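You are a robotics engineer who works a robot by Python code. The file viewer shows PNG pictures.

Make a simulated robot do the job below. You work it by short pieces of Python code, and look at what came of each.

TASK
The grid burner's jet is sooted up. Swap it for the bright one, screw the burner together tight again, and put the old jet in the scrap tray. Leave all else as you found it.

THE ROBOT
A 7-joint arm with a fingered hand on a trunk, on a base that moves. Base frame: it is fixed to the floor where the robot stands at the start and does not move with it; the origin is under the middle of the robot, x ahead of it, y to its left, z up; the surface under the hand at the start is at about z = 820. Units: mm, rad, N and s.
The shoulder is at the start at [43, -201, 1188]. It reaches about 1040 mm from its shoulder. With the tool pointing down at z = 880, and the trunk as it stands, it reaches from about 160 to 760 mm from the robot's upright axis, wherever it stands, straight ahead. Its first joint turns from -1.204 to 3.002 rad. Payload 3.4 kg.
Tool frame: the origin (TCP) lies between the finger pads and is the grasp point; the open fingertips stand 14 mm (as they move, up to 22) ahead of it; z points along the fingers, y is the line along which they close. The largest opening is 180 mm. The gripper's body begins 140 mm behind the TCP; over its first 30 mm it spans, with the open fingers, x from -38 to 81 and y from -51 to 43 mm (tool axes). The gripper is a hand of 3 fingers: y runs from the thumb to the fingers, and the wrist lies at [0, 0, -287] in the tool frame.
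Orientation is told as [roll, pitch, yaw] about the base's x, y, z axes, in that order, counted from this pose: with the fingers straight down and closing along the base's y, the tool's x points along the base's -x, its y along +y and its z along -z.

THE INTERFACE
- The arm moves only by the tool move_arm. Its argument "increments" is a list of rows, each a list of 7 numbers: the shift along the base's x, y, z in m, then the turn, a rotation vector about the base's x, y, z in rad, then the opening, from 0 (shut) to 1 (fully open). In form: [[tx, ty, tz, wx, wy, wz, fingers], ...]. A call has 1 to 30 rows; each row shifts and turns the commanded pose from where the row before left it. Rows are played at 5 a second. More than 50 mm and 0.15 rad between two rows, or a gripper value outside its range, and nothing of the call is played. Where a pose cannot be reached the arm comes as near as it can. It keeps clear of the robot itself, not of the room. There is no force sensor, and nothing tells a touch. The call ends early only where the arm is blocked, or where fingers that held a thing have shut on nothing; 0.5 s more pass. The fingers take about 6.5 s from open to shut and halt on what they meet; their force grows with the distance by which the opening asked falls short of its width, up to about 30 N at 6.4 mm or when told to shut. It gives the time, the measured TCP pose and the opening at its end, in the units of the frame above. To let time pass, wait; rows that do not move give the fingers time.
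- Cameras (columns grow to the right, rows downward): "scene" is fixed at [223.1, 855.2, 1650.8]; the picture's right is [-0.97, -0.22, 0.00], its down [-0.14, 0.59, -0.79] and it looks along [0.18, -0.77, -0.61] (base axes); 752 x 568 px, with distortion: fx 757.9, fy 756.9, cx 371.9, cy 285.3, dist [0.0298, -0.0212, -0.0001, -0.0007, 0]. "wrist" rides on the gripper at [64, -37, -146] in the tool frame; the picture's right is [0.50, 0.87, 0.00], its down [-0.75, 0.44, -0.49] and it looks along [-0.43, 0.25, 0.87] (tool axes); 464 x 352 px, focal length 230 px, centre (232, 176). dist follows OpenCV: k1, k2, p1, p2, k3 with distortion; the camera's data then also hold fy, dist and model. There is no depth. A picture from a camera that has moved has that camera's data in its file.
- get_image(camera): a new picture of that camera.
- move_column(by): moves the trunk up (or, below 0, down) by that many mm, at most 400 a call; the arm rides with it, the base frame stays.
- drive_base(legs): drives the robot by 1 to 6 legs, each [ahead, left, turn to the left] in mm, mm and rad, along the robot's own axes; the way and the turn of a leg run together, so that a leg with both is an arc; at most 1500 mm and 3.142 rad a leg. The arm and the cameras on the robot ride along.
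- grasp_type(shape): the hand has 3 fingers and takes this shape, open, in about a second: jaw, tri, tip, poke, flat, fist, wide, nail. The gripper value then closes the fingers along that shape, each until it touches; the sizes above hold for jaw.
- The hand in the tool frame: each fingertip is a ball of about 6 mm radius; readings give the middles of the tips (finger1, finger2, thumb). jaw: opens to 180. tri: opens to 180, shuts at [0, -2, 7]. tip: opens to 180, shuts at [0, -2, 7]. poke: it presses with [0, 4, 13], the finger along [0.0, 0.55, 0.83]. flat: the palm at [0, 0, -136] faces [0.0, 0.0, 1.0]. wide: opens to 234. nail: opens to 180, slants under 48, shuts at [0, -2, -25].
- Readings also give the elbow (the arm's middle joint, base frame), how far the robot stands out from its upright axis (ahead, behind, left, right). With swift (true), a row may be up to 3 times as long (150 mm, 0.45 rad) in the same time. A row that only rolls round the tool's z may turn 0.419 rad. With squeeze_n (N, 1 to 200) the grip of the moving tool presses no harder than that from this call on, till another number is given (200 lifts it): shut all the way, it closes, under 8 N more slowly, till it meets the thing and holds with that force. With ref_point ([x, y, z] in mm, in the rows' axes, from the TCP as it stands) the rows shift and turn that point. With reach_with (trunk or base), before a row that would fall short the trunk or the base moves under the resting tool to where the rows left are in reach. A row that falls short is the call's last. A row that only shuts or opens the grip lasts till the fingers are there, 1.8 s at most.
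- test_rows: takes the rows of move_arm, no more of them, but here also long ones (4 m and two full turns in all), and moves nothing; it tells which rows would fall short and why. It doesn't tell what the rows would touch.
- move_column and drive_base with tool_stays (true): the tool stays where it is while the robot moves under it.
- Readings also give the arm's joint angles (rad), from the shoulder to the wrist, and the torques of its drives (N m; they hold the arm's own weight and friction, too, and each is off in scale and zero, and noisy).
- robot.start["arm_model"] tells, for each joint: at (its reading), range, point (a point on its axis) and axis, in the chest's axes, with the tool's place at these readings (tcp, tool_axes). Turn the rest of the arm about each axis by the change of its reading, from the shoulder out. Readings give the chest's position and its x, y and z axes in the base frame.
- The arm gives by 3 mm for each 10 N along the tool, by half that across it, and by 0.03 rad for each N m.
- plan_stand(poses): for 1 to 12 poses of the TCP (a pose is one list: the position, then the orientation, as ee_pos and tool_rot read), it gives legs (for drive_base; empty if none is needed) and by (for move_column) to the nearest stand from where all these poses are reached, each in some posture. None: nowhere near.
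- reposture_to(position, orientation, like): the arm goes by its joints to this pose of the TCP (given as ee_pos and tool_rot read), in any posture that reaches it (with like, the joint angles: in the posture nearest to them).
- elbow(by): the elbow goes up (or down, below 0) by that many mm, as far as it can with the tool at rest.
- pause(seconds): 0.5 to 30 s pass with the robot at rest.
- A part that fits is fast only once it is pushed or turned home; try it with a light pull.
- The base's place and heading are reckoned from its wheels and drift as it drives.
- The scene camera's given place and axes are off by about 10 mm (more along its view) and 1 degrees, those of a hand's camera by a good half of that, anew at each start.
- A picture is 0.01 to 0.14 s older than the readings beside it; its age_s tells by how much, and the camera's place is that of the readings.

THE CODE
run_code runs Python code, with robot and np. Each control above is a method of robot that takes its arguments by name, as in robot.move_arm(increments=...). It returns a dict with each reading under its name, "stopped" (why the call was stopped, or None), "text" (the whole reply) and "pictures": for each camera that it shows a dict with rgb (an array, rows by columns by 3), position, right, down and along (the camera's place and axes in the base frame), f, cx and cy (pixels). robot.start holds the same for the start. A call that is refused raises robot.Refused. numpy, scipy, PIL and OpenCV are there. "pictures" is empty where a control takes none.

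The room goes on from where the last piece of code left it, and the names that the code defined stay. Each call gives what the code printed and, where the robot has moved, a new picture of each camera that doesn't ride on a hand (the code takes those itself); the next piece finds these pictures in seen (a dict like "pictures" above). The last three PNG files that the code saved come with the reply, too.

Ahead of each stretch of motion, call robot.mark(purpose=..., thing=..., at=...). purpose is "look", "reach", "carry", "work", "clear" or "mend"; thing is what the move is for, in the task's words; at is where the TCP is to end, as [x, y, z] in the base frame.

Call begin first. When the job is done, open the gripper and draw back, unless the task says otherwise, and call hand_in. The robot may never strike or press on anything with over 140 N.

Request:
begin()

```text
The code runs in /workdir/runs/start0.
time: 0.0
ee_pos: [443.4, 41.9, 1124.3]
tool_rot: [0.002, 0.003, 0.0]
opening: 179.9
shape: jaw
fingertips: [[83.7, 47.4, 7.6], [-82.7, 47.8, 6.7], [-0.2, -96.1, 6.8]]
joint angles: [1.908, 0.311, -1.312, 1.593, -1.304, 1.895, 2.93]
joint torques: [18.89, 1.25, 8.2, -2.05, 0.76, 0.15, 0.11]
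elbow: [403.4, -289.2, 1293.2]
trunk travel left (down, up): [-296.0, 247.0]
robot x, y, heading: [1.8, -1.6, -0.001]
stands out: [555.0, 255.0, 238.0, 366.0]
chest position: [27.6, -1.9, 1189.0]
chest axes: [[0.9969, 0.0002, -0.0792], [0.0, 1.0, 0.0025], [0.0792, -0.0025, 0.9969]]
at 0 s; pictures: scene
```

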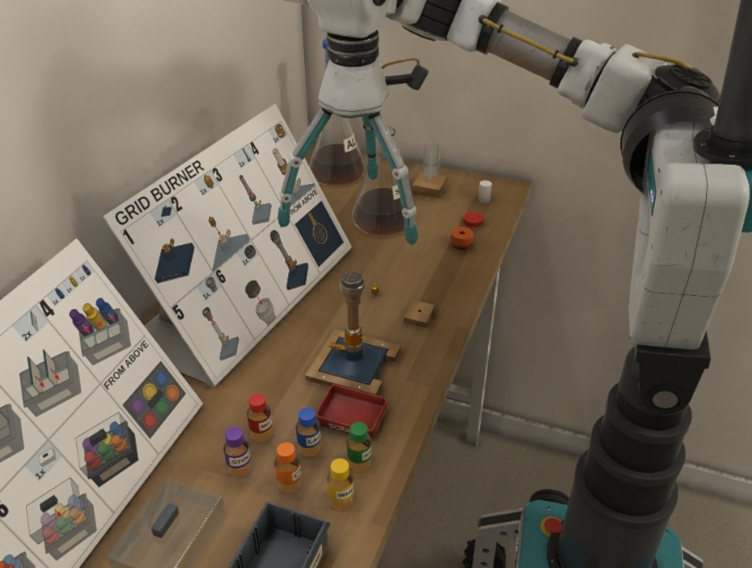

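```python
from PIL import Image
import cv2
print(robot.start.keys())
print(robot.start['arm_model'])
s=robot.get_image(camera='scene'); 
print(s.keys())
P=s['pictures']['scene']
print({k:v for k,v in P.items() if k!='rgb'})
def crop(P,box,k,name):
    im=Image.fromarray(np.asarray(P['rgb']).astype(np.uint8)).crop(box)
    im=im.resize((im.width*k,im.height*k),Image.BICUBIC); im.save(name)
crop(P,(90,90,370,400),4,'a.png')
crop(P,(290,200,500,450),5,'b.png')
w=robot.get_image(camera='wrist')['pictures']['wrist']
print({k:v for k,v in w.items() if k!='rgb'})
crop(w,(0,0,464,352),3,'c.png')
```

```text
dict_keys(['stopped', 'text', 'time', 'ee_pos', 'tool_rot', 'opening', 'shape', 'fingertips', 'joint angles', 'joint torques', 'elbow', 'trunk travel left (down, up)', 'robot x, y, heading', 'stands out', 'chest position', 'chest axes', 'pictures', 'arm_model'])
{'at': [1.90764, 0.31015, -1.31161, 1.59331, -1.30341, 1.8956, 2.93023], 'range': [[-1.15192, 2.96706], [-0.40143, 2.56563], [-2.56563, 2.56563], [0.03491, 2.51327], [-2.86234, 2.86234], [-2.00713, 2.00713], [-3.00197, 3.00197]], 'point': [[15.7, -123.1, 0.7], [15.7, -198.0, 0.8], [119.3, -233.2, 37.6], [367.2, -285.6, 134.4], [415.8, -189.3, 182.4], [392.8, 48.8, 256.9], [397.3, 48.5, 202.1]], 'axis': [[-0.0002, -1.0, 0.0025], [0.3339, -0.0024, -0.9426], [0.8976, -0.3045, 0.3188], [-0.3965, -0.2418, 0.8856], [0.1724, 0.9279, 0.3305], [-0.9744, 0.2098, -0.0807], [0.0817, -0.004, -0.9967]], 'slides': [False, False, False, False, False, False, False], 'tcp': [416.2, 47.6, -29.4], 'tool_axes': [[-0.9967, 0.0, -0.0817], [0.0003, 1.0, -0.004], [0.0817, -0.004, -0.9967]]}
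dict_keys(['stopped', 'text', 'taken', 'pictures'])
{'position': array([ 223.1,  855.2, 1650.8]), 'right': array([-0.9744, -0.2248,  0.    ]), 'down': array([-0.1372,  0.5945, -0.7923]), 'along': array([ 0.1781, -0.772 , -0.6101]), 'f': 757.9, 'cx': 371.9, 'cy': 285.3, 'fy': 756.9, 'dist': array([ 0.0298, -0.0212, -0.0001, -0.0007,  0.    ]), 'model': 'radial', 'age_s': 0.121}
{'position': array([ 379.6,    5.5, 1271.9]), 'right': array([-0.5003,  0.8658,  0.0015]), 'down': array([0.7542, 0.4349, 0.492 ]), 'along': array([ 0.4253,  0.2472, -0.8706]), 'f': 229.9, 'cx': 232.0, 'cy': 176.0, 'age_s': 0.121}
at 0 s; pictures: a.png, b.png, c.png
```

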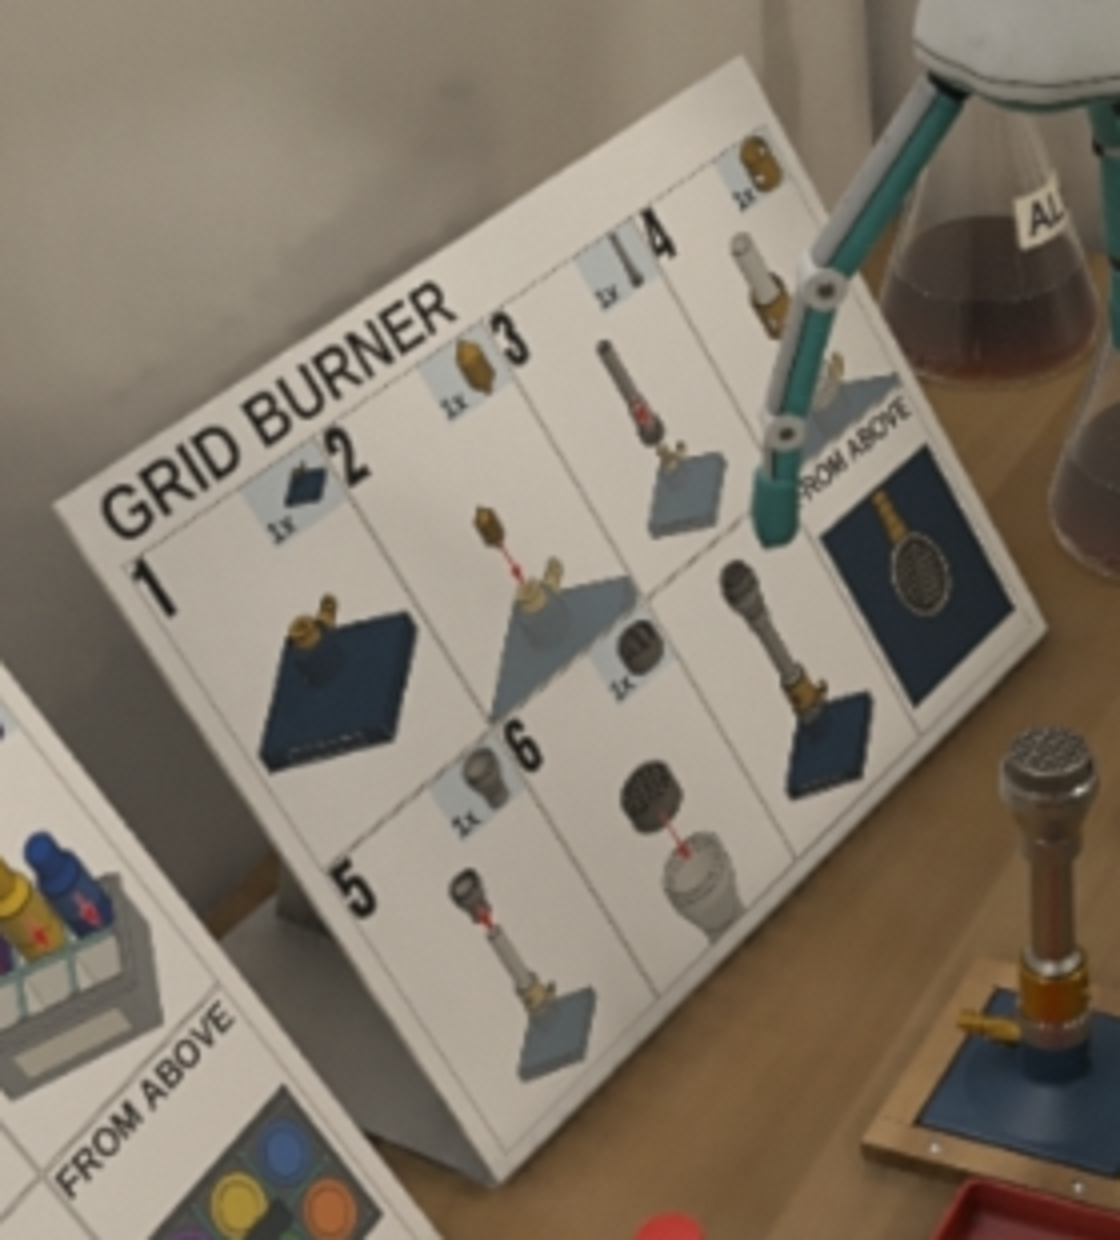

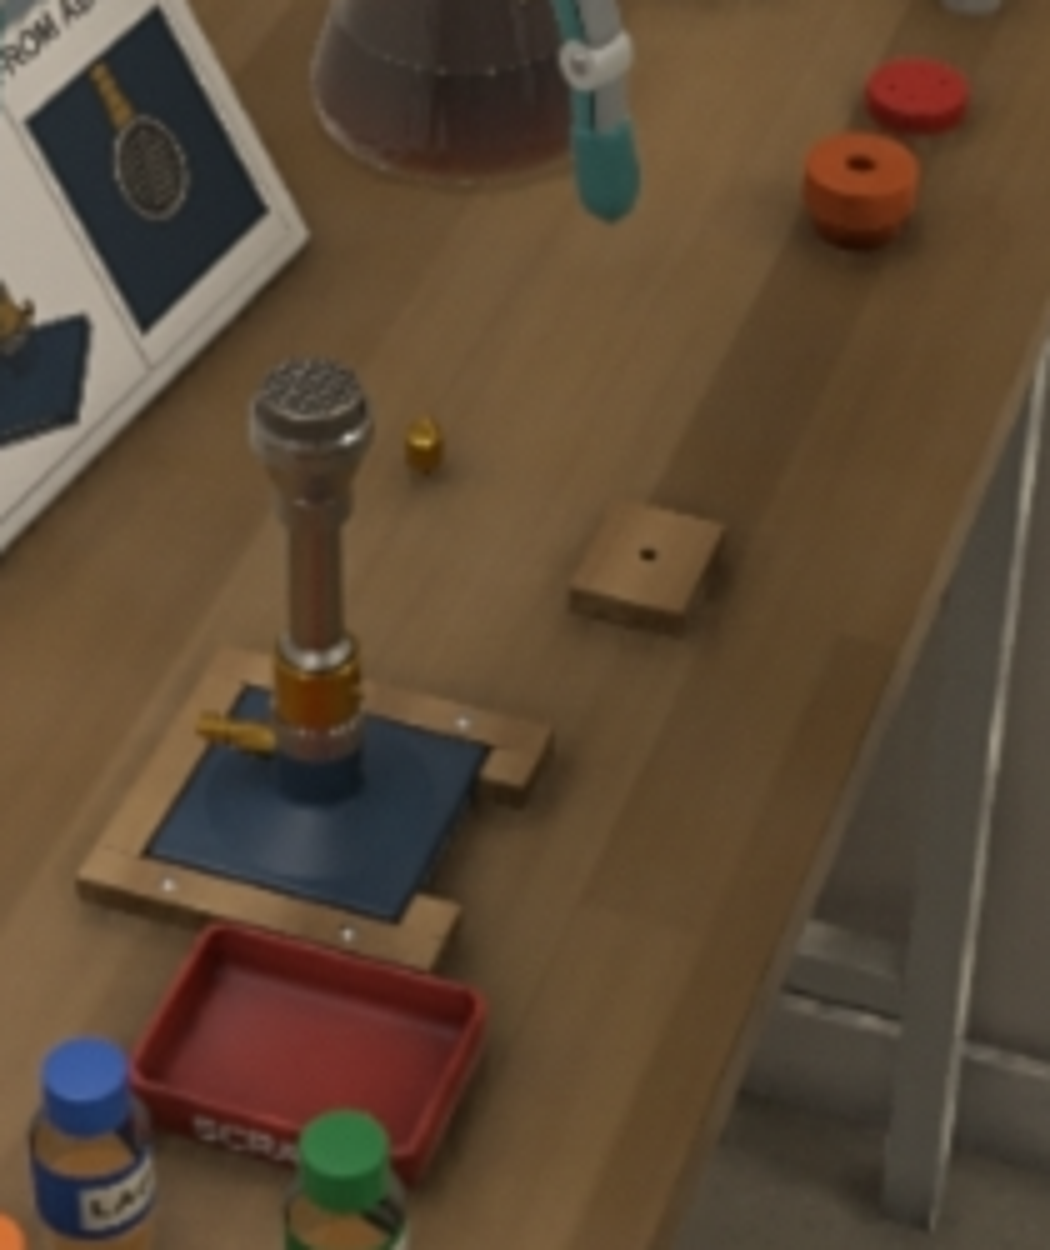

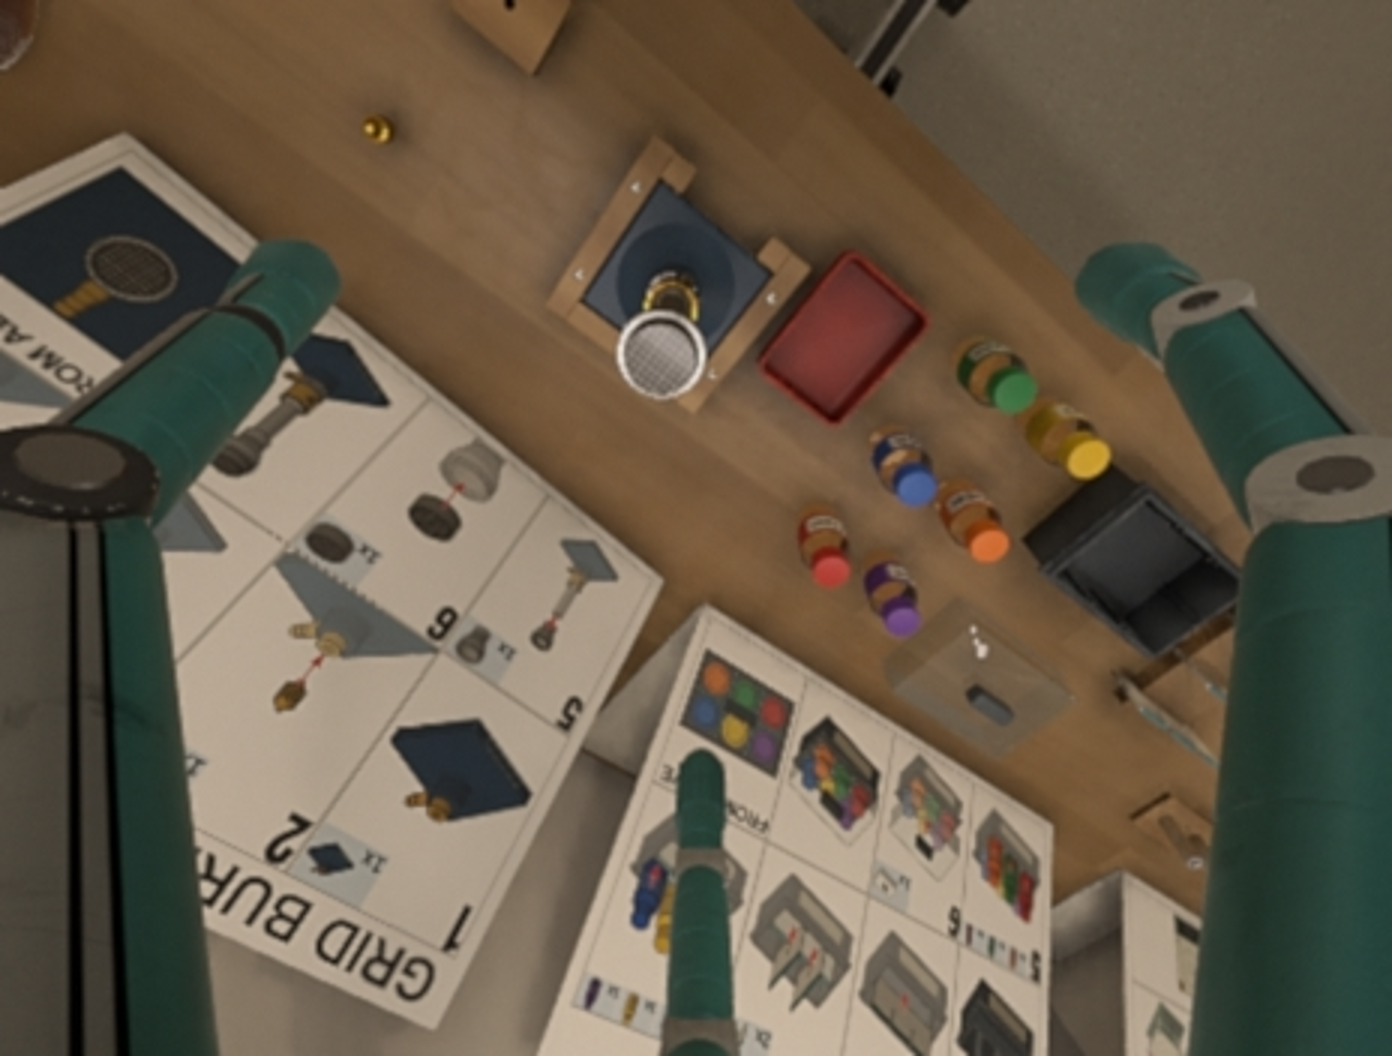

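```python
def grab(cam,n=8):
    ps=[robot.get_image(camera=cam)['pictures'][cam] for i in range(n)]
    P=dict(ps[-1]); P['rgb']=np.mean([p['rgb'].astype(float) for p in ps],0)
    P['sd']=np.std([p['rgb'].astype(float) for p in ps],0).mean()
    return P
S0=grab('scene'); W0=grab('wrist'); print(S0['sd'],W0['sd'])
src=np.float32([[90+53/4,90+503/4],[90+742/4,90+56/4],[90+1047/4,90+628/4],[90+497/4,90+1186/4]])
dst=np.float32([[0,0],[1600,0],[1600,1130],[0,1130]])
H=cv2.getPerspectiveTransform(src-0.5,dst)
Image.fromarray(np.clip(cv2.warpPerspective(S0['rgb'],H,(1600,1130),flags=cv2.INTER_LANCZOS4),0,255).astype(np.uint8)).save('a.png')
crop(S0,(320,260,400,380),11,'b.png')
crop(W0,(110,20,280,150),8,'c.png')
```

```text
0.6907321380742466 1.665106845835087
at 0 s; pictures: a.png, b.png, c.png
```

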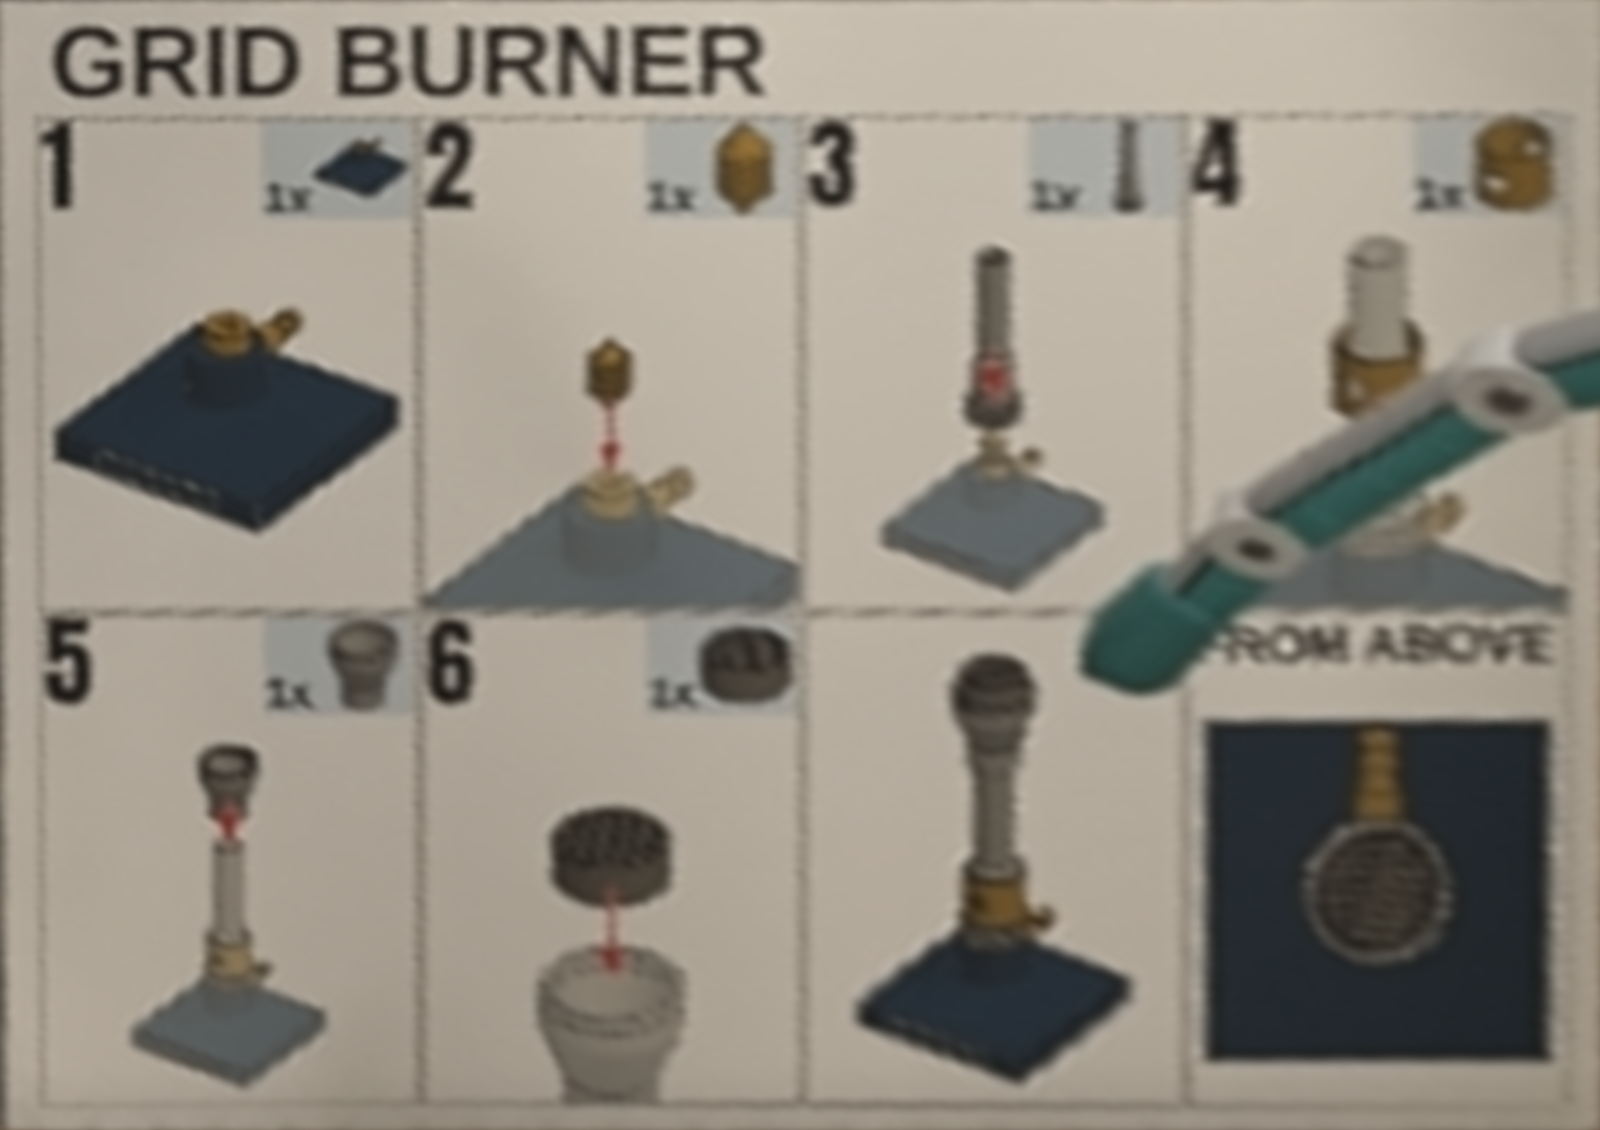

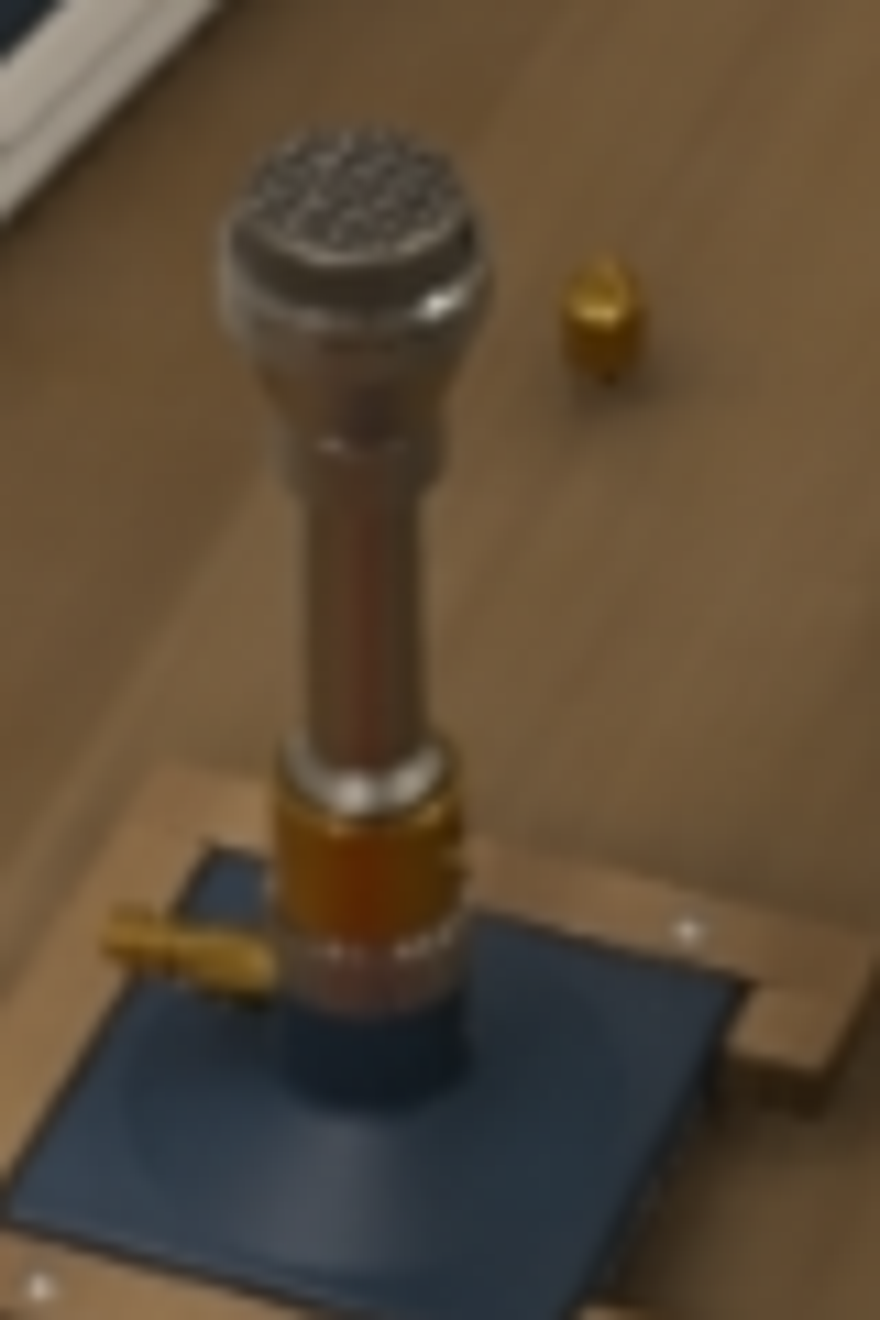

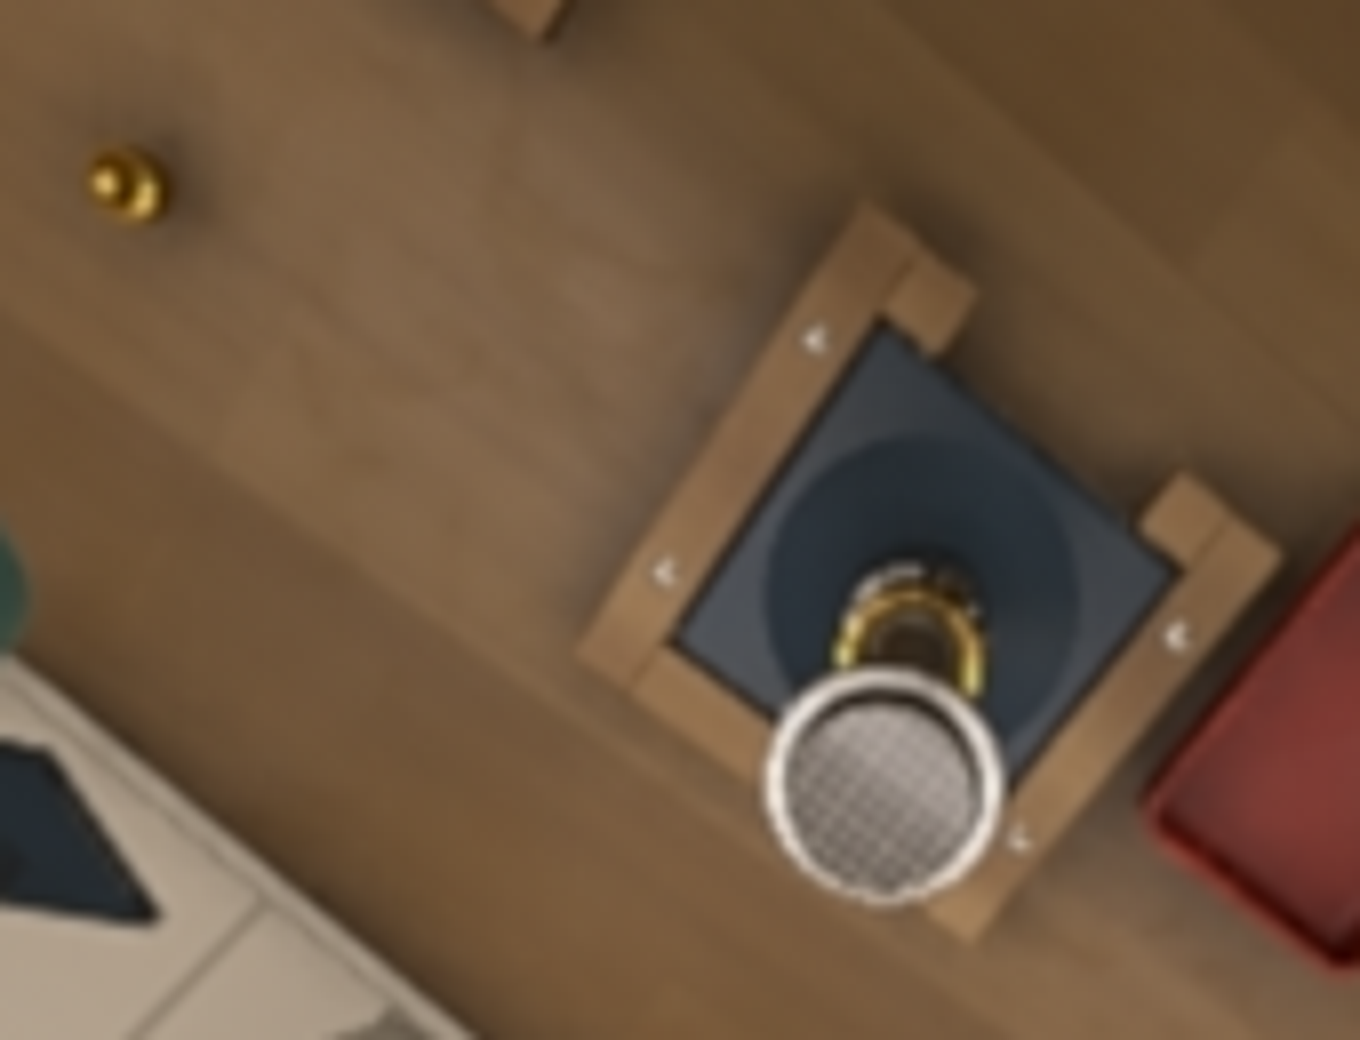

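```python
from scipy.spatial.transform import Rotation as Rot
from scipy.optimize import least_squares
np.set_printoptions(precision=3,suppress=True,linewidth=150)
def ray(P,u,v):
    K=np.array([[P['f'],0,P['cx']],[0,P.get('fy',P['f']),P['cy']],[0,0,1.]])
    if 'dist' in P:
        x,y=cv2.undistortPoints(np.array([[[u,v]]],float),K,np.array(P['dist'],float))[0,0]
    else: x,y=(u-P['cx'])/P['f'],(v-P['cy'])/P['f']
    d=x*np.array(P['right'])+y*np.array(P['down'])+np.array(P['along'])
    return np.array(P['position'],float),d/np.linalg.norm(d)
def proj(P,X):
    X=np.atleast_2d(np.array(X,float))-P['position']
    z=X@P['along']; x=X@P['right']/z; y=X@P['down']/z
    if 'dist' in P:
        k1,k2,p1,p2,k3=P['dist']; r2=x*x+y*y; f=1+k1*r2+k2*r2**2+k3*r2**3
        x,y=x*f+2*p1*x*y+p2*(r2+2*x*x), y*f+p1*(r2+2*y*y)+2*p2*x*y
    return np.c_[P['cx']+P['f']*x,P['cy']+P.get('fy',P['f'])*y]
def onz(P,u,v,z):
    o,d=ray(P,u,v); return o+d*(z-o[2])/d[2]
def tri(*obs):
    A=np.zeros((3,3));b=np.zeros(3);rs=[]
    for P,u,v in obs:
        o,d=ray(P,u,v);M=np.eye(3)-np.outer(d,d);A+=M;b+=M@o;rs.append((o,M))
    X=np.linalg.solve(A,b); return X,[round(float(np.linalg.norm(M@(X-o))),2) for o,M in rs]
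pairs={'gridtop':((320+352/11,260+192/11),(110+880/8,20+800/8)),
'jet':((320+603/11,260+315/11),(110+127/8,20+185/8)),
'screwA':((320+688/11,260+930/11),(110+817/8,20+340/8)),
'screwB':((320+39/11,260+1287/11),(110+1021/8,20+838/8)),
'screwC':((290+348/5,200+934/5),(110+1178/8,20+636/8)),
'baseA':((320+742/11,260+985/11),(110+882/8,20+320/8)),
'baseB':((320+210/11,260+845/11),(110+675/8,20+640/8)),
'hole':((290+648/5,200+554/5),(510/3,2/3)),
'sheetR':((90+1047/4,90+628/4),(125/3,132/3)),
'sheetL':((90+497/4,90+1186/4),(663/3,579/3)),
'sheetTL':((90+53/4,90+503/4),(435/3,1029/3)),
'green':((290+344/5,200+1145/5),(1015/3,392/3)),
'blue':((290+86/5,200+1070/5),(916/3,487/3)),
}
for k,(a,b) in pairs.items():
    print(k,*tri((S0,*a),(W0,*b)))
crop(S0,(225,165,285,230),16,'a.png')
crop(S0,(190,295,255,365),16,'b.png')
crop(W0,(120,130,220,230),10,'c.png')
```

```text
gridtop [ 446.228   30.669 1009.134] [4.24, 4.24]
jet [ 452.799 -138.957  859.227] [5.42, 5.42]
screwA [410.926 -11.152 851.436] [5.03, 5.03]
screwB [480.367  78.548 851.891] [4.06, 4.06]
screwC [423.8    85.444 850.264] [4.48, 4.48]
baseA [401.012  -1.416 851.405] [5.06, 5.06]
baseB [479.657 -10.121 855.451] [3.74, 3.74]
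hole [ 369.01  -102.429  853.563] [5.68, 5.68]
sheetR [ 519.917 -249.928  860.795] [4.19, 4.19]
sheetL [633.907 126.851 845.6  ] [3.21, 3.21]
sheetTL [ 773.918   85.505 1097.269] [0.34, 0.34]
green [392.282 215.715 908.763] [4.32, 4.32]
blue [464.358 205.298 909.239] [4.19, 4.19]
at 0 s; pictures: a.png, b.png, c.png
```

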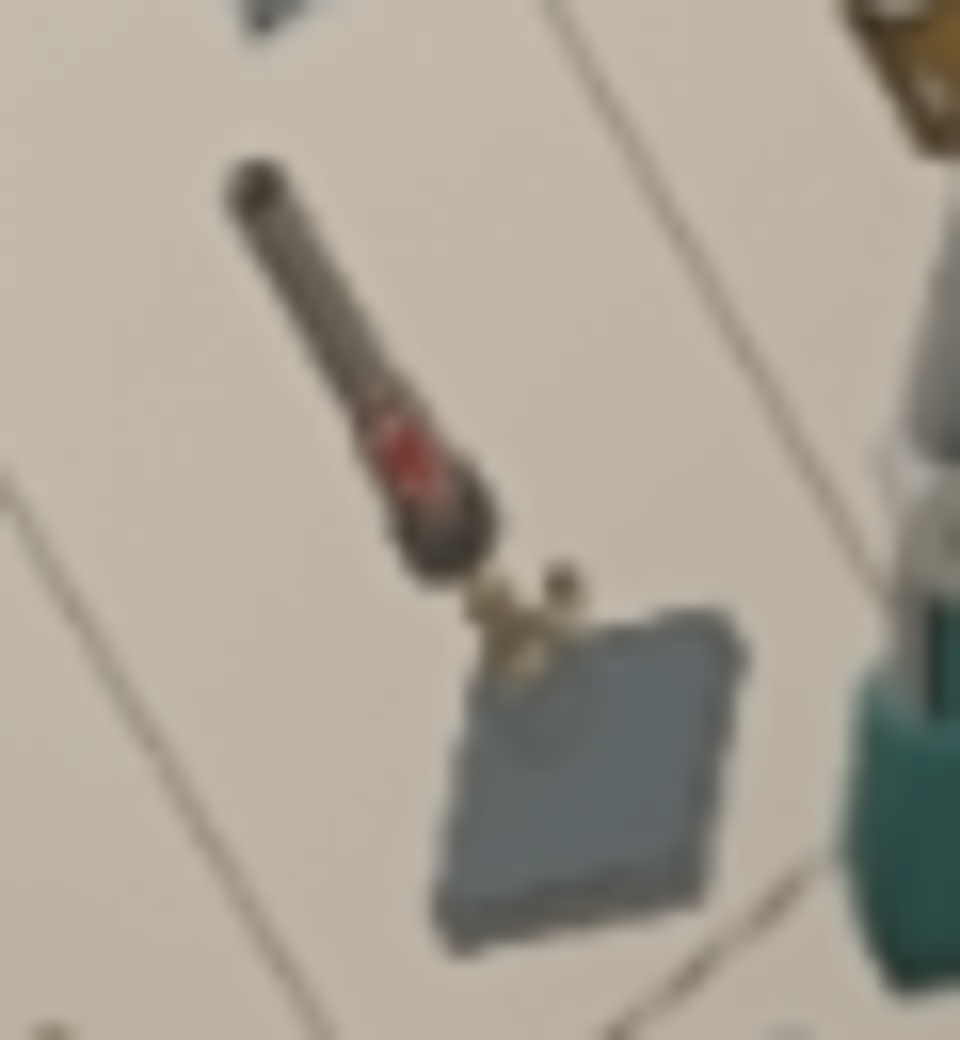

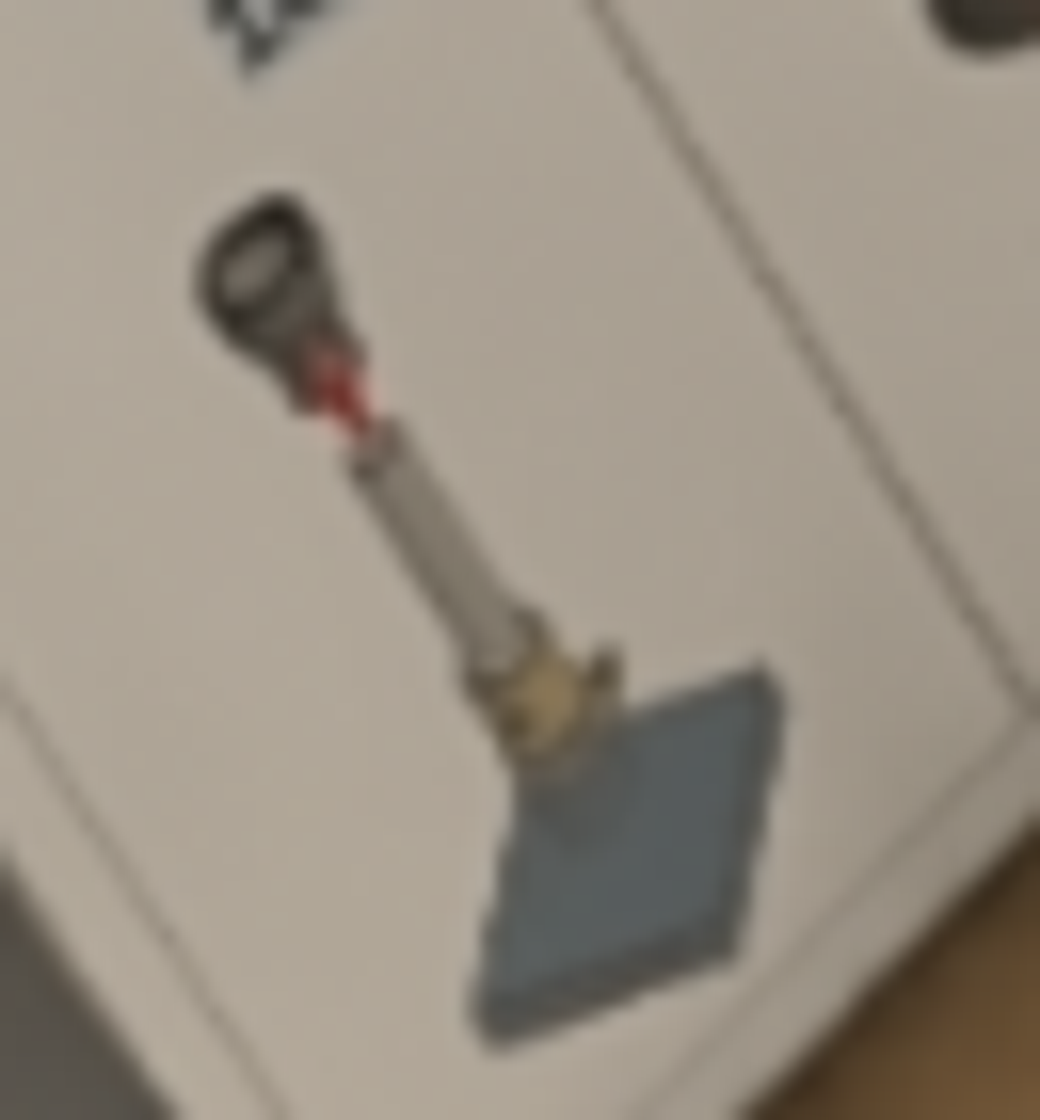

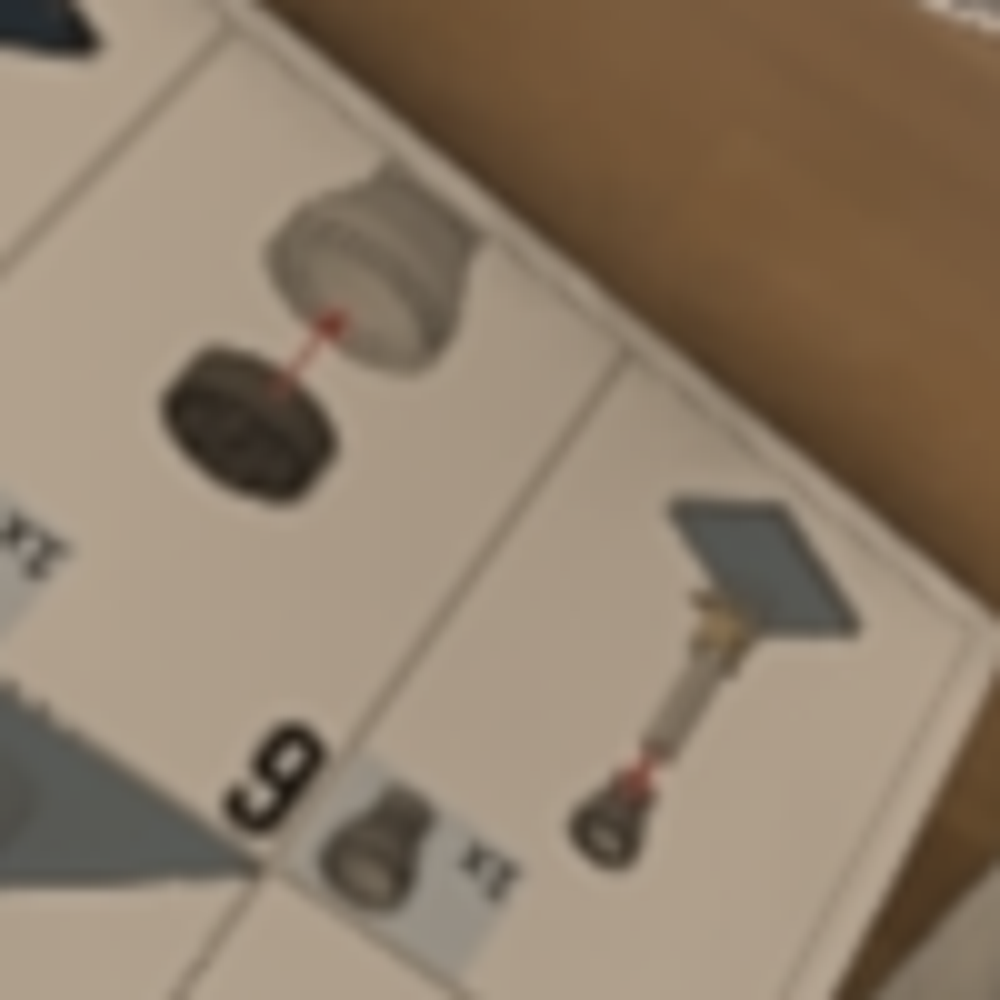

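```python
R0=np.diag([-1.,1,-1])
def Rtool(rpy): return Rot.from_euler('xyz',rpy).as_matrix()@R0
st=robot.start
def tipsW(r): return np.array(r['ee_pos'])+np.array(r['fingertips'])@Rtool(r['tool_rot']).T
from PIL import ImageDraw
def show(P,box,k,name,pts=None,gain=1.0,grid=True):
    a=np.clip(np.asarray(P['rgb'],float)*gain,0,255).astype(np.uint8)
    im=Image.fromarray(a).crop(box); im=im.resize((im.width*k,im.height*k),Image.BICUBIC)
    d=ImageDraw.Draw(im)
    if pts is not None:
        for u,v in pts:
            x,y=(u-box[0])*k,(v-box[1])*k; d.ellipse([x-2,y-2,x+2,y+2],fill=(255,0,255))
    im.save(name)
T=tipsW(st); print(T)
print(proj(S0,T),proj(W0,T))
show(S0,(260,20,440,260),6,'a.png',proj(S0,T),1.3)
show(W0,(0,0,464,352),3,'b.png',proj(W0,T),1.3)
```

```text
[[ 359.678   89.315 1117.046]
 [ 526.08    89.713 1117.448]
 [ 443.579  -54.186 1117.307]]
[[403.376 244.152]
 [275.623 227.467]
 [364.493 180.09 ]] [[360.661  90.391]
 [231.362 251.135]
 [100.798  91.941]]
at 0 s; pictures: a.png, b.png
```

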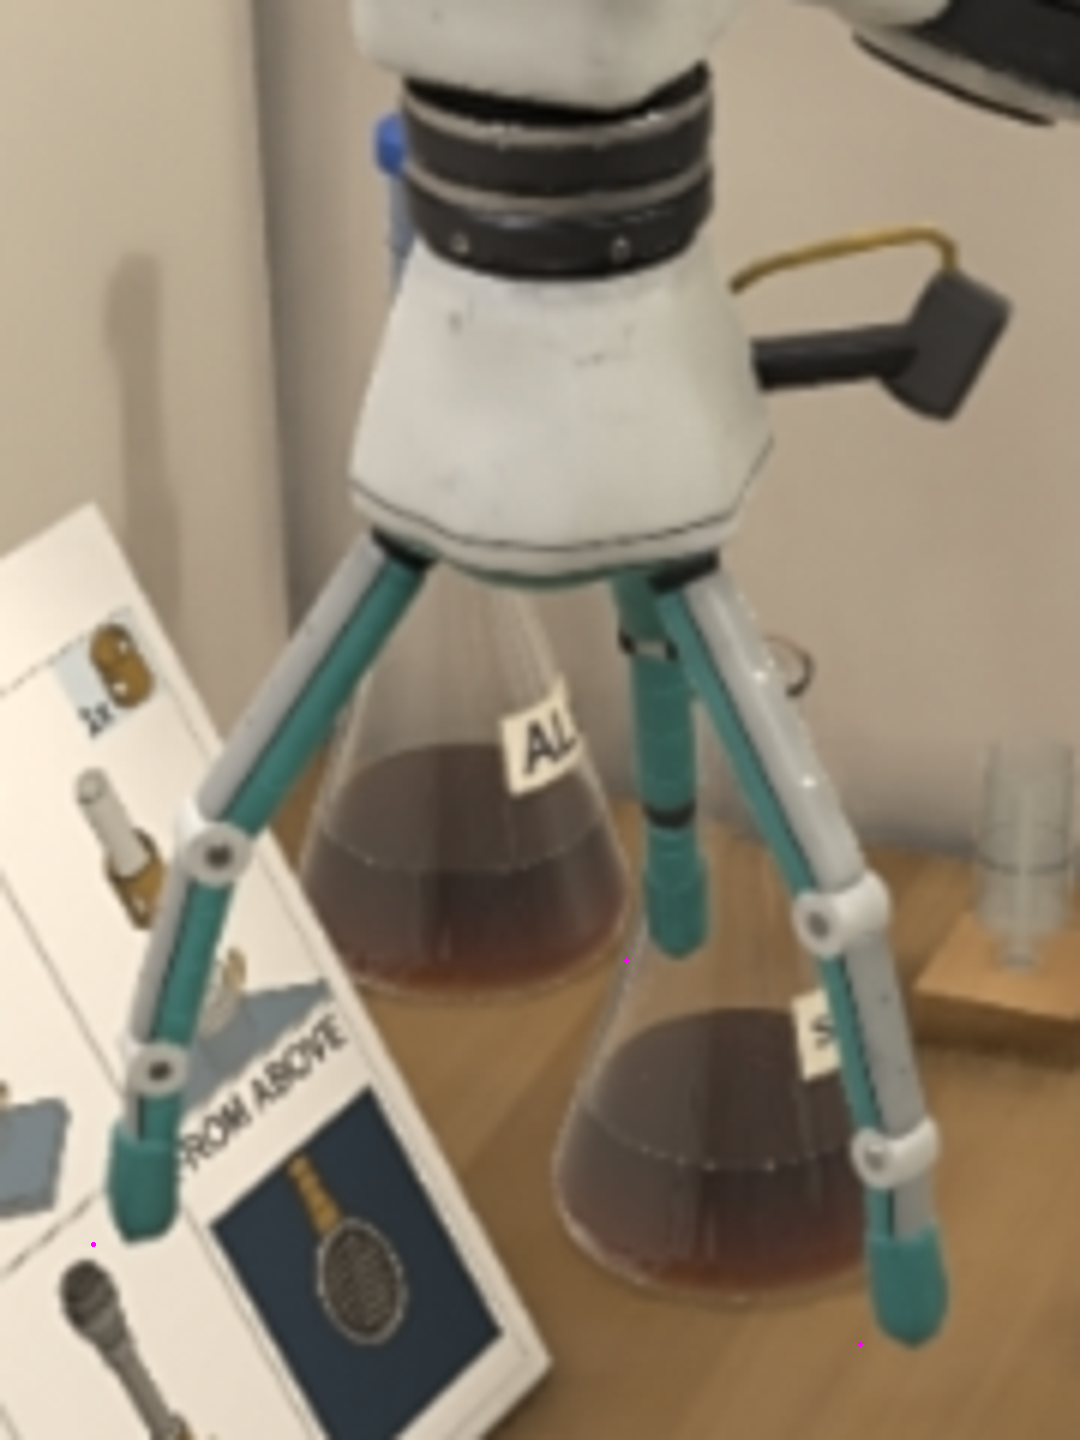

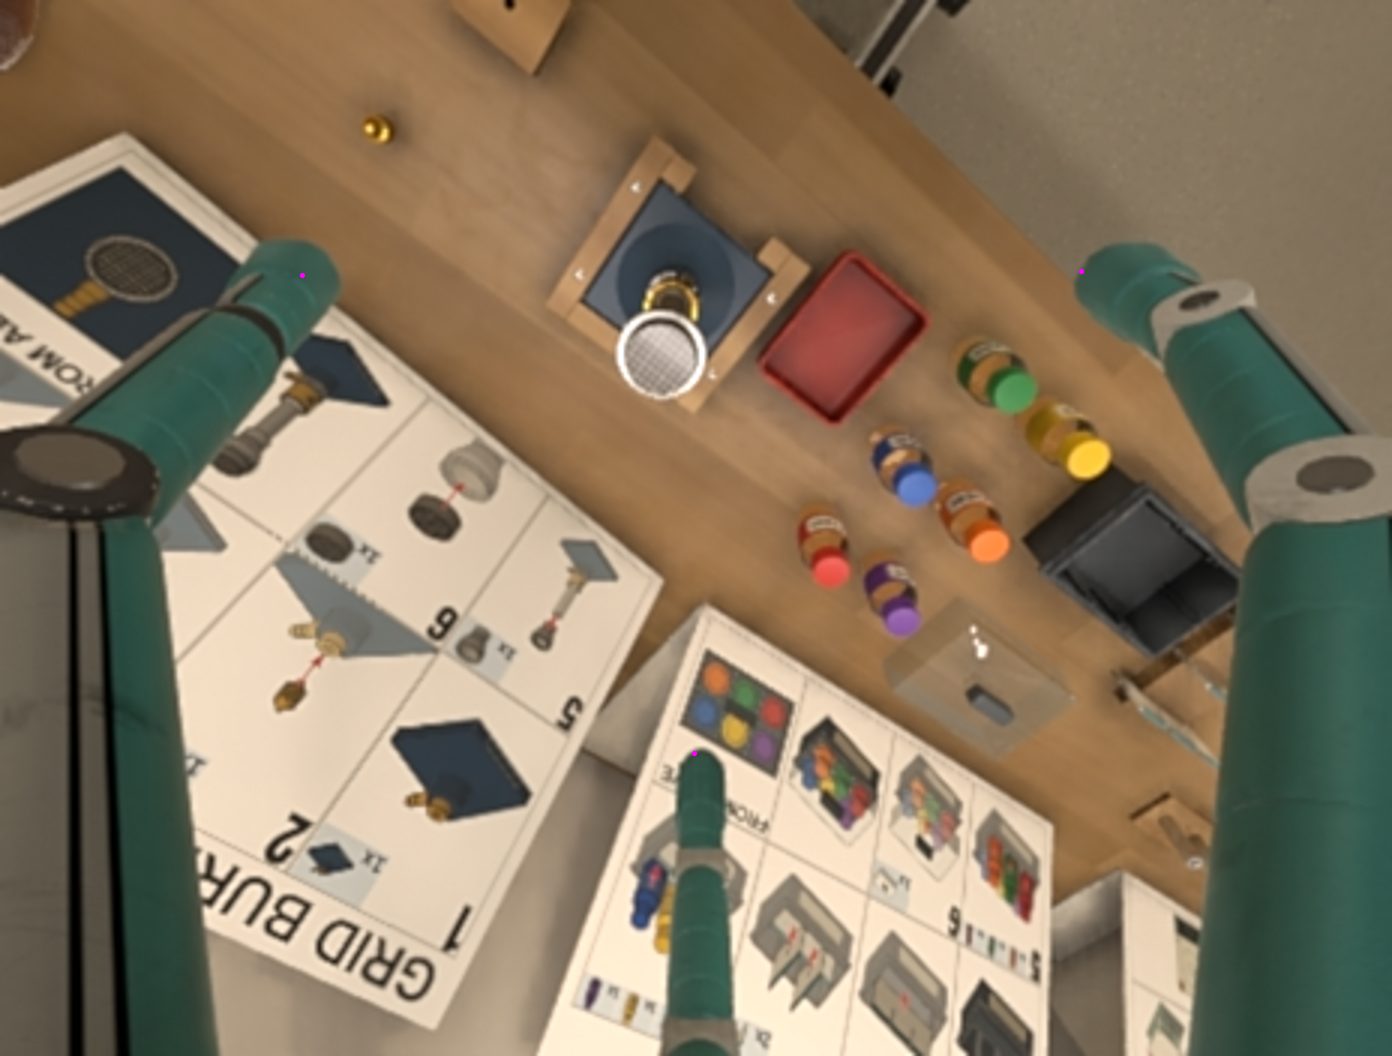

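```python
def camR(P): return np.c_[P['right'],P['down'],P['along']]
def corr(P,d):
    Q=dict(P); R=camR(P); U,_,Vt=np.linalg.svd(R); R=U@Vt
    Q['position']=np.array(P['position'])+R@d[:3]
    R=R@Rot.from_rotvec(d[3:]).as_matrix()
    Q['right'],Q['down'],Q['along']=R.T; return Q
views={'S':S0,'W0':W0}
obs=[]   # (view, name or xyz, u, v, sigma)
for k,(a,b) in pairs.items():
    sg=1.0 if k in('jet','gridtop','green','blue','sheetR','sheetL','sheetTL','hole') else 0.4
    obs+= [('S',k,*a,sg),('W0',k,*b,sg)]
for X,(u,v) in zip(T,[(911,1316),(141,1214),(678,932)]): obs.append(('S',X,260+u/6,20+v/6,0.8))
for X,(u,v) in zip(T,[(1110,277),(702,768),(305,274)]): obs.append(('W0',X,u/3,v/3,1.5))
cal=np.zeros(12)
def C(P): return corr(P,cal[:6] if 'dist' in P else cal[6:])
def BA(verbose=True):
    global cal,pts3
    names=sorted({o[1] for o in obs if isinstance(o[1],str)})
    names=[n for n in names if sum(isinstance(o[1],str) and o[1]==n for o in obs)>1]
    ob=[o for o in obs if not isinstance(o[1],str) or o[1] in names]
    X0=[tri(*[(C(views[o[0]]),o[2],o[3]) for o in ob if isinstance(o[1],str) and o[1]==n])[0] for n in names]
    pri=np.array([7,7,12,.012,.012,.012,4,4,6,.008,.008,.008])
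    def res(p):
        V={k:corr(P,p[:6] if 'dist' in P else p[6:12]) for k,P in views.items()}
        X=p[12:].reshape(-1,3); r=[p[:12]/pri]
        for v,n,u,w,sg in ob:
            x=X[names.index(n)] if isinstance(n,str) else n
            r.append((proj(V[v],x)[0]-[u,w])/sg)
        return np.concatenate(r)
    s=least_squares(res,np.r_[cal,np.ravel(X0)],loss='soft_l1',f_scale=2,x_scale='jac')
    cal=s.x[:12]; pts3=dict(zip(names,s.x[12:].reshape(-1,3)))
    sd=np.sqrt(np.diag(np.linalg.inv(s.jac.T@s.jac)))
    print('cal',cal,'\nsd',sd[:12],'cost',s.cost,len(s.fun))
    if verbose:
        for i,n in enumerate(names): print(n,pts3[n],sd[12+3*i:15+3*i])
        for o,r in zip(ob,s.fun[12:].reshape(-1,2)):
            if np.abs(r).max()>2: print('  res',o[0],o[1],r*o[4])
BA()
```

```text
cal [-2.236  1.238  3.199 -0.005 -0.008 -0.004 -2.409 -1.836  4.716  0.002 -0.002 -0.006] 
sd [4.417 5.136 5.935 0.005 0.004 0.005 1.479 1.154 0.92  0.005 0.007 0.005] cost 2.7994452341648204 76
baseA [408.576  -4.723 837.213] [1.525 1.999 3.31 ]
baseB [489.139 -13.871 839.184] [1.749 2.135 3.455]
blue [470.969 205.901 897.512] [1.823 2.108 2.98 ]
green [397.926 215.67  897.903] [1.689 2.092 2.884]
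gridtop [454.386  28.859 996.555] [1.286 1.388 2.316]
hole [ 376.842 -107.846  838.954] [1.857 3.322 4.95 ]
jet [ 463.312 -147.509  840.139] [2.313 4.151 5.661]
screwA [418.768 -14.712 836.812] [1.546 2.062 3.382]
screwB [488.74   77.03  837.355] [1.694 1.844 3.115]
screwC [431.018  83.818 836.787] [1.56  1.796 3.028]
sheetL [644.873 126.961 830.131] [2.958 2.691 4.255]
sheetR [ 535.941 -269.02   833.3  ] [3.699 7.616 8.092]
sheetTL [ 787.575   86.921 1086.885] [2.98  2.005 2.465]
at 0 s; pictures: none, as the robot has not moved
```

```python
def rings(P,box,k,name,circ,gain=1.3,pts=None):
    Q=C(P)
    a=np.clip(np.asarray(P['rgb'],float)*gain,0,255).astype(np.uint8)
    im=Image.fromarray(a).crop(box); im=im.resize((im.width*k,im.height*k),Image.BICUBIC)
    d=ImageDraw.Draw(im); t=np.linspace(0,2*np.pi,48,endpoint=False)
    for x,y,z,r in circ:
        uv=(proj(Q,np.c_[x+r*np.cos(t),y+r*np.sin(t),0*t+z])-box[:2])*k
        for u,v in uv: d.ellipse([u-1,v-1,u+1,v+1],fill=(0,255,0))
        d.text((uv[:,0].max()+15,uv[:,1].mean()),f'{z:.0f} r{r}',fill=(255,255,0))
    if pts is not None:
        for u,v in (proj(Q,pts)-box[:2])*k: d.ellipse([u-2,v-2,u+2,v+2],fill=(255,0,255))
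    im.save(name)
bx,by=454.4,29.5
prof=[(996,15),(986,17.5),(958,11),(910,8.5),(905,13),(884,14),(873,14),(856,14)]
rings(S0,(320,260,400,380),11,'a.png',[(bx,by,z,r) for z,r in prof])
rings(W0,(190,70,250,140),14,'b.png',[(bx,by,z,r) for z,r in prof])
```

```text
at 0 s; pictures: a.png, b.png
```

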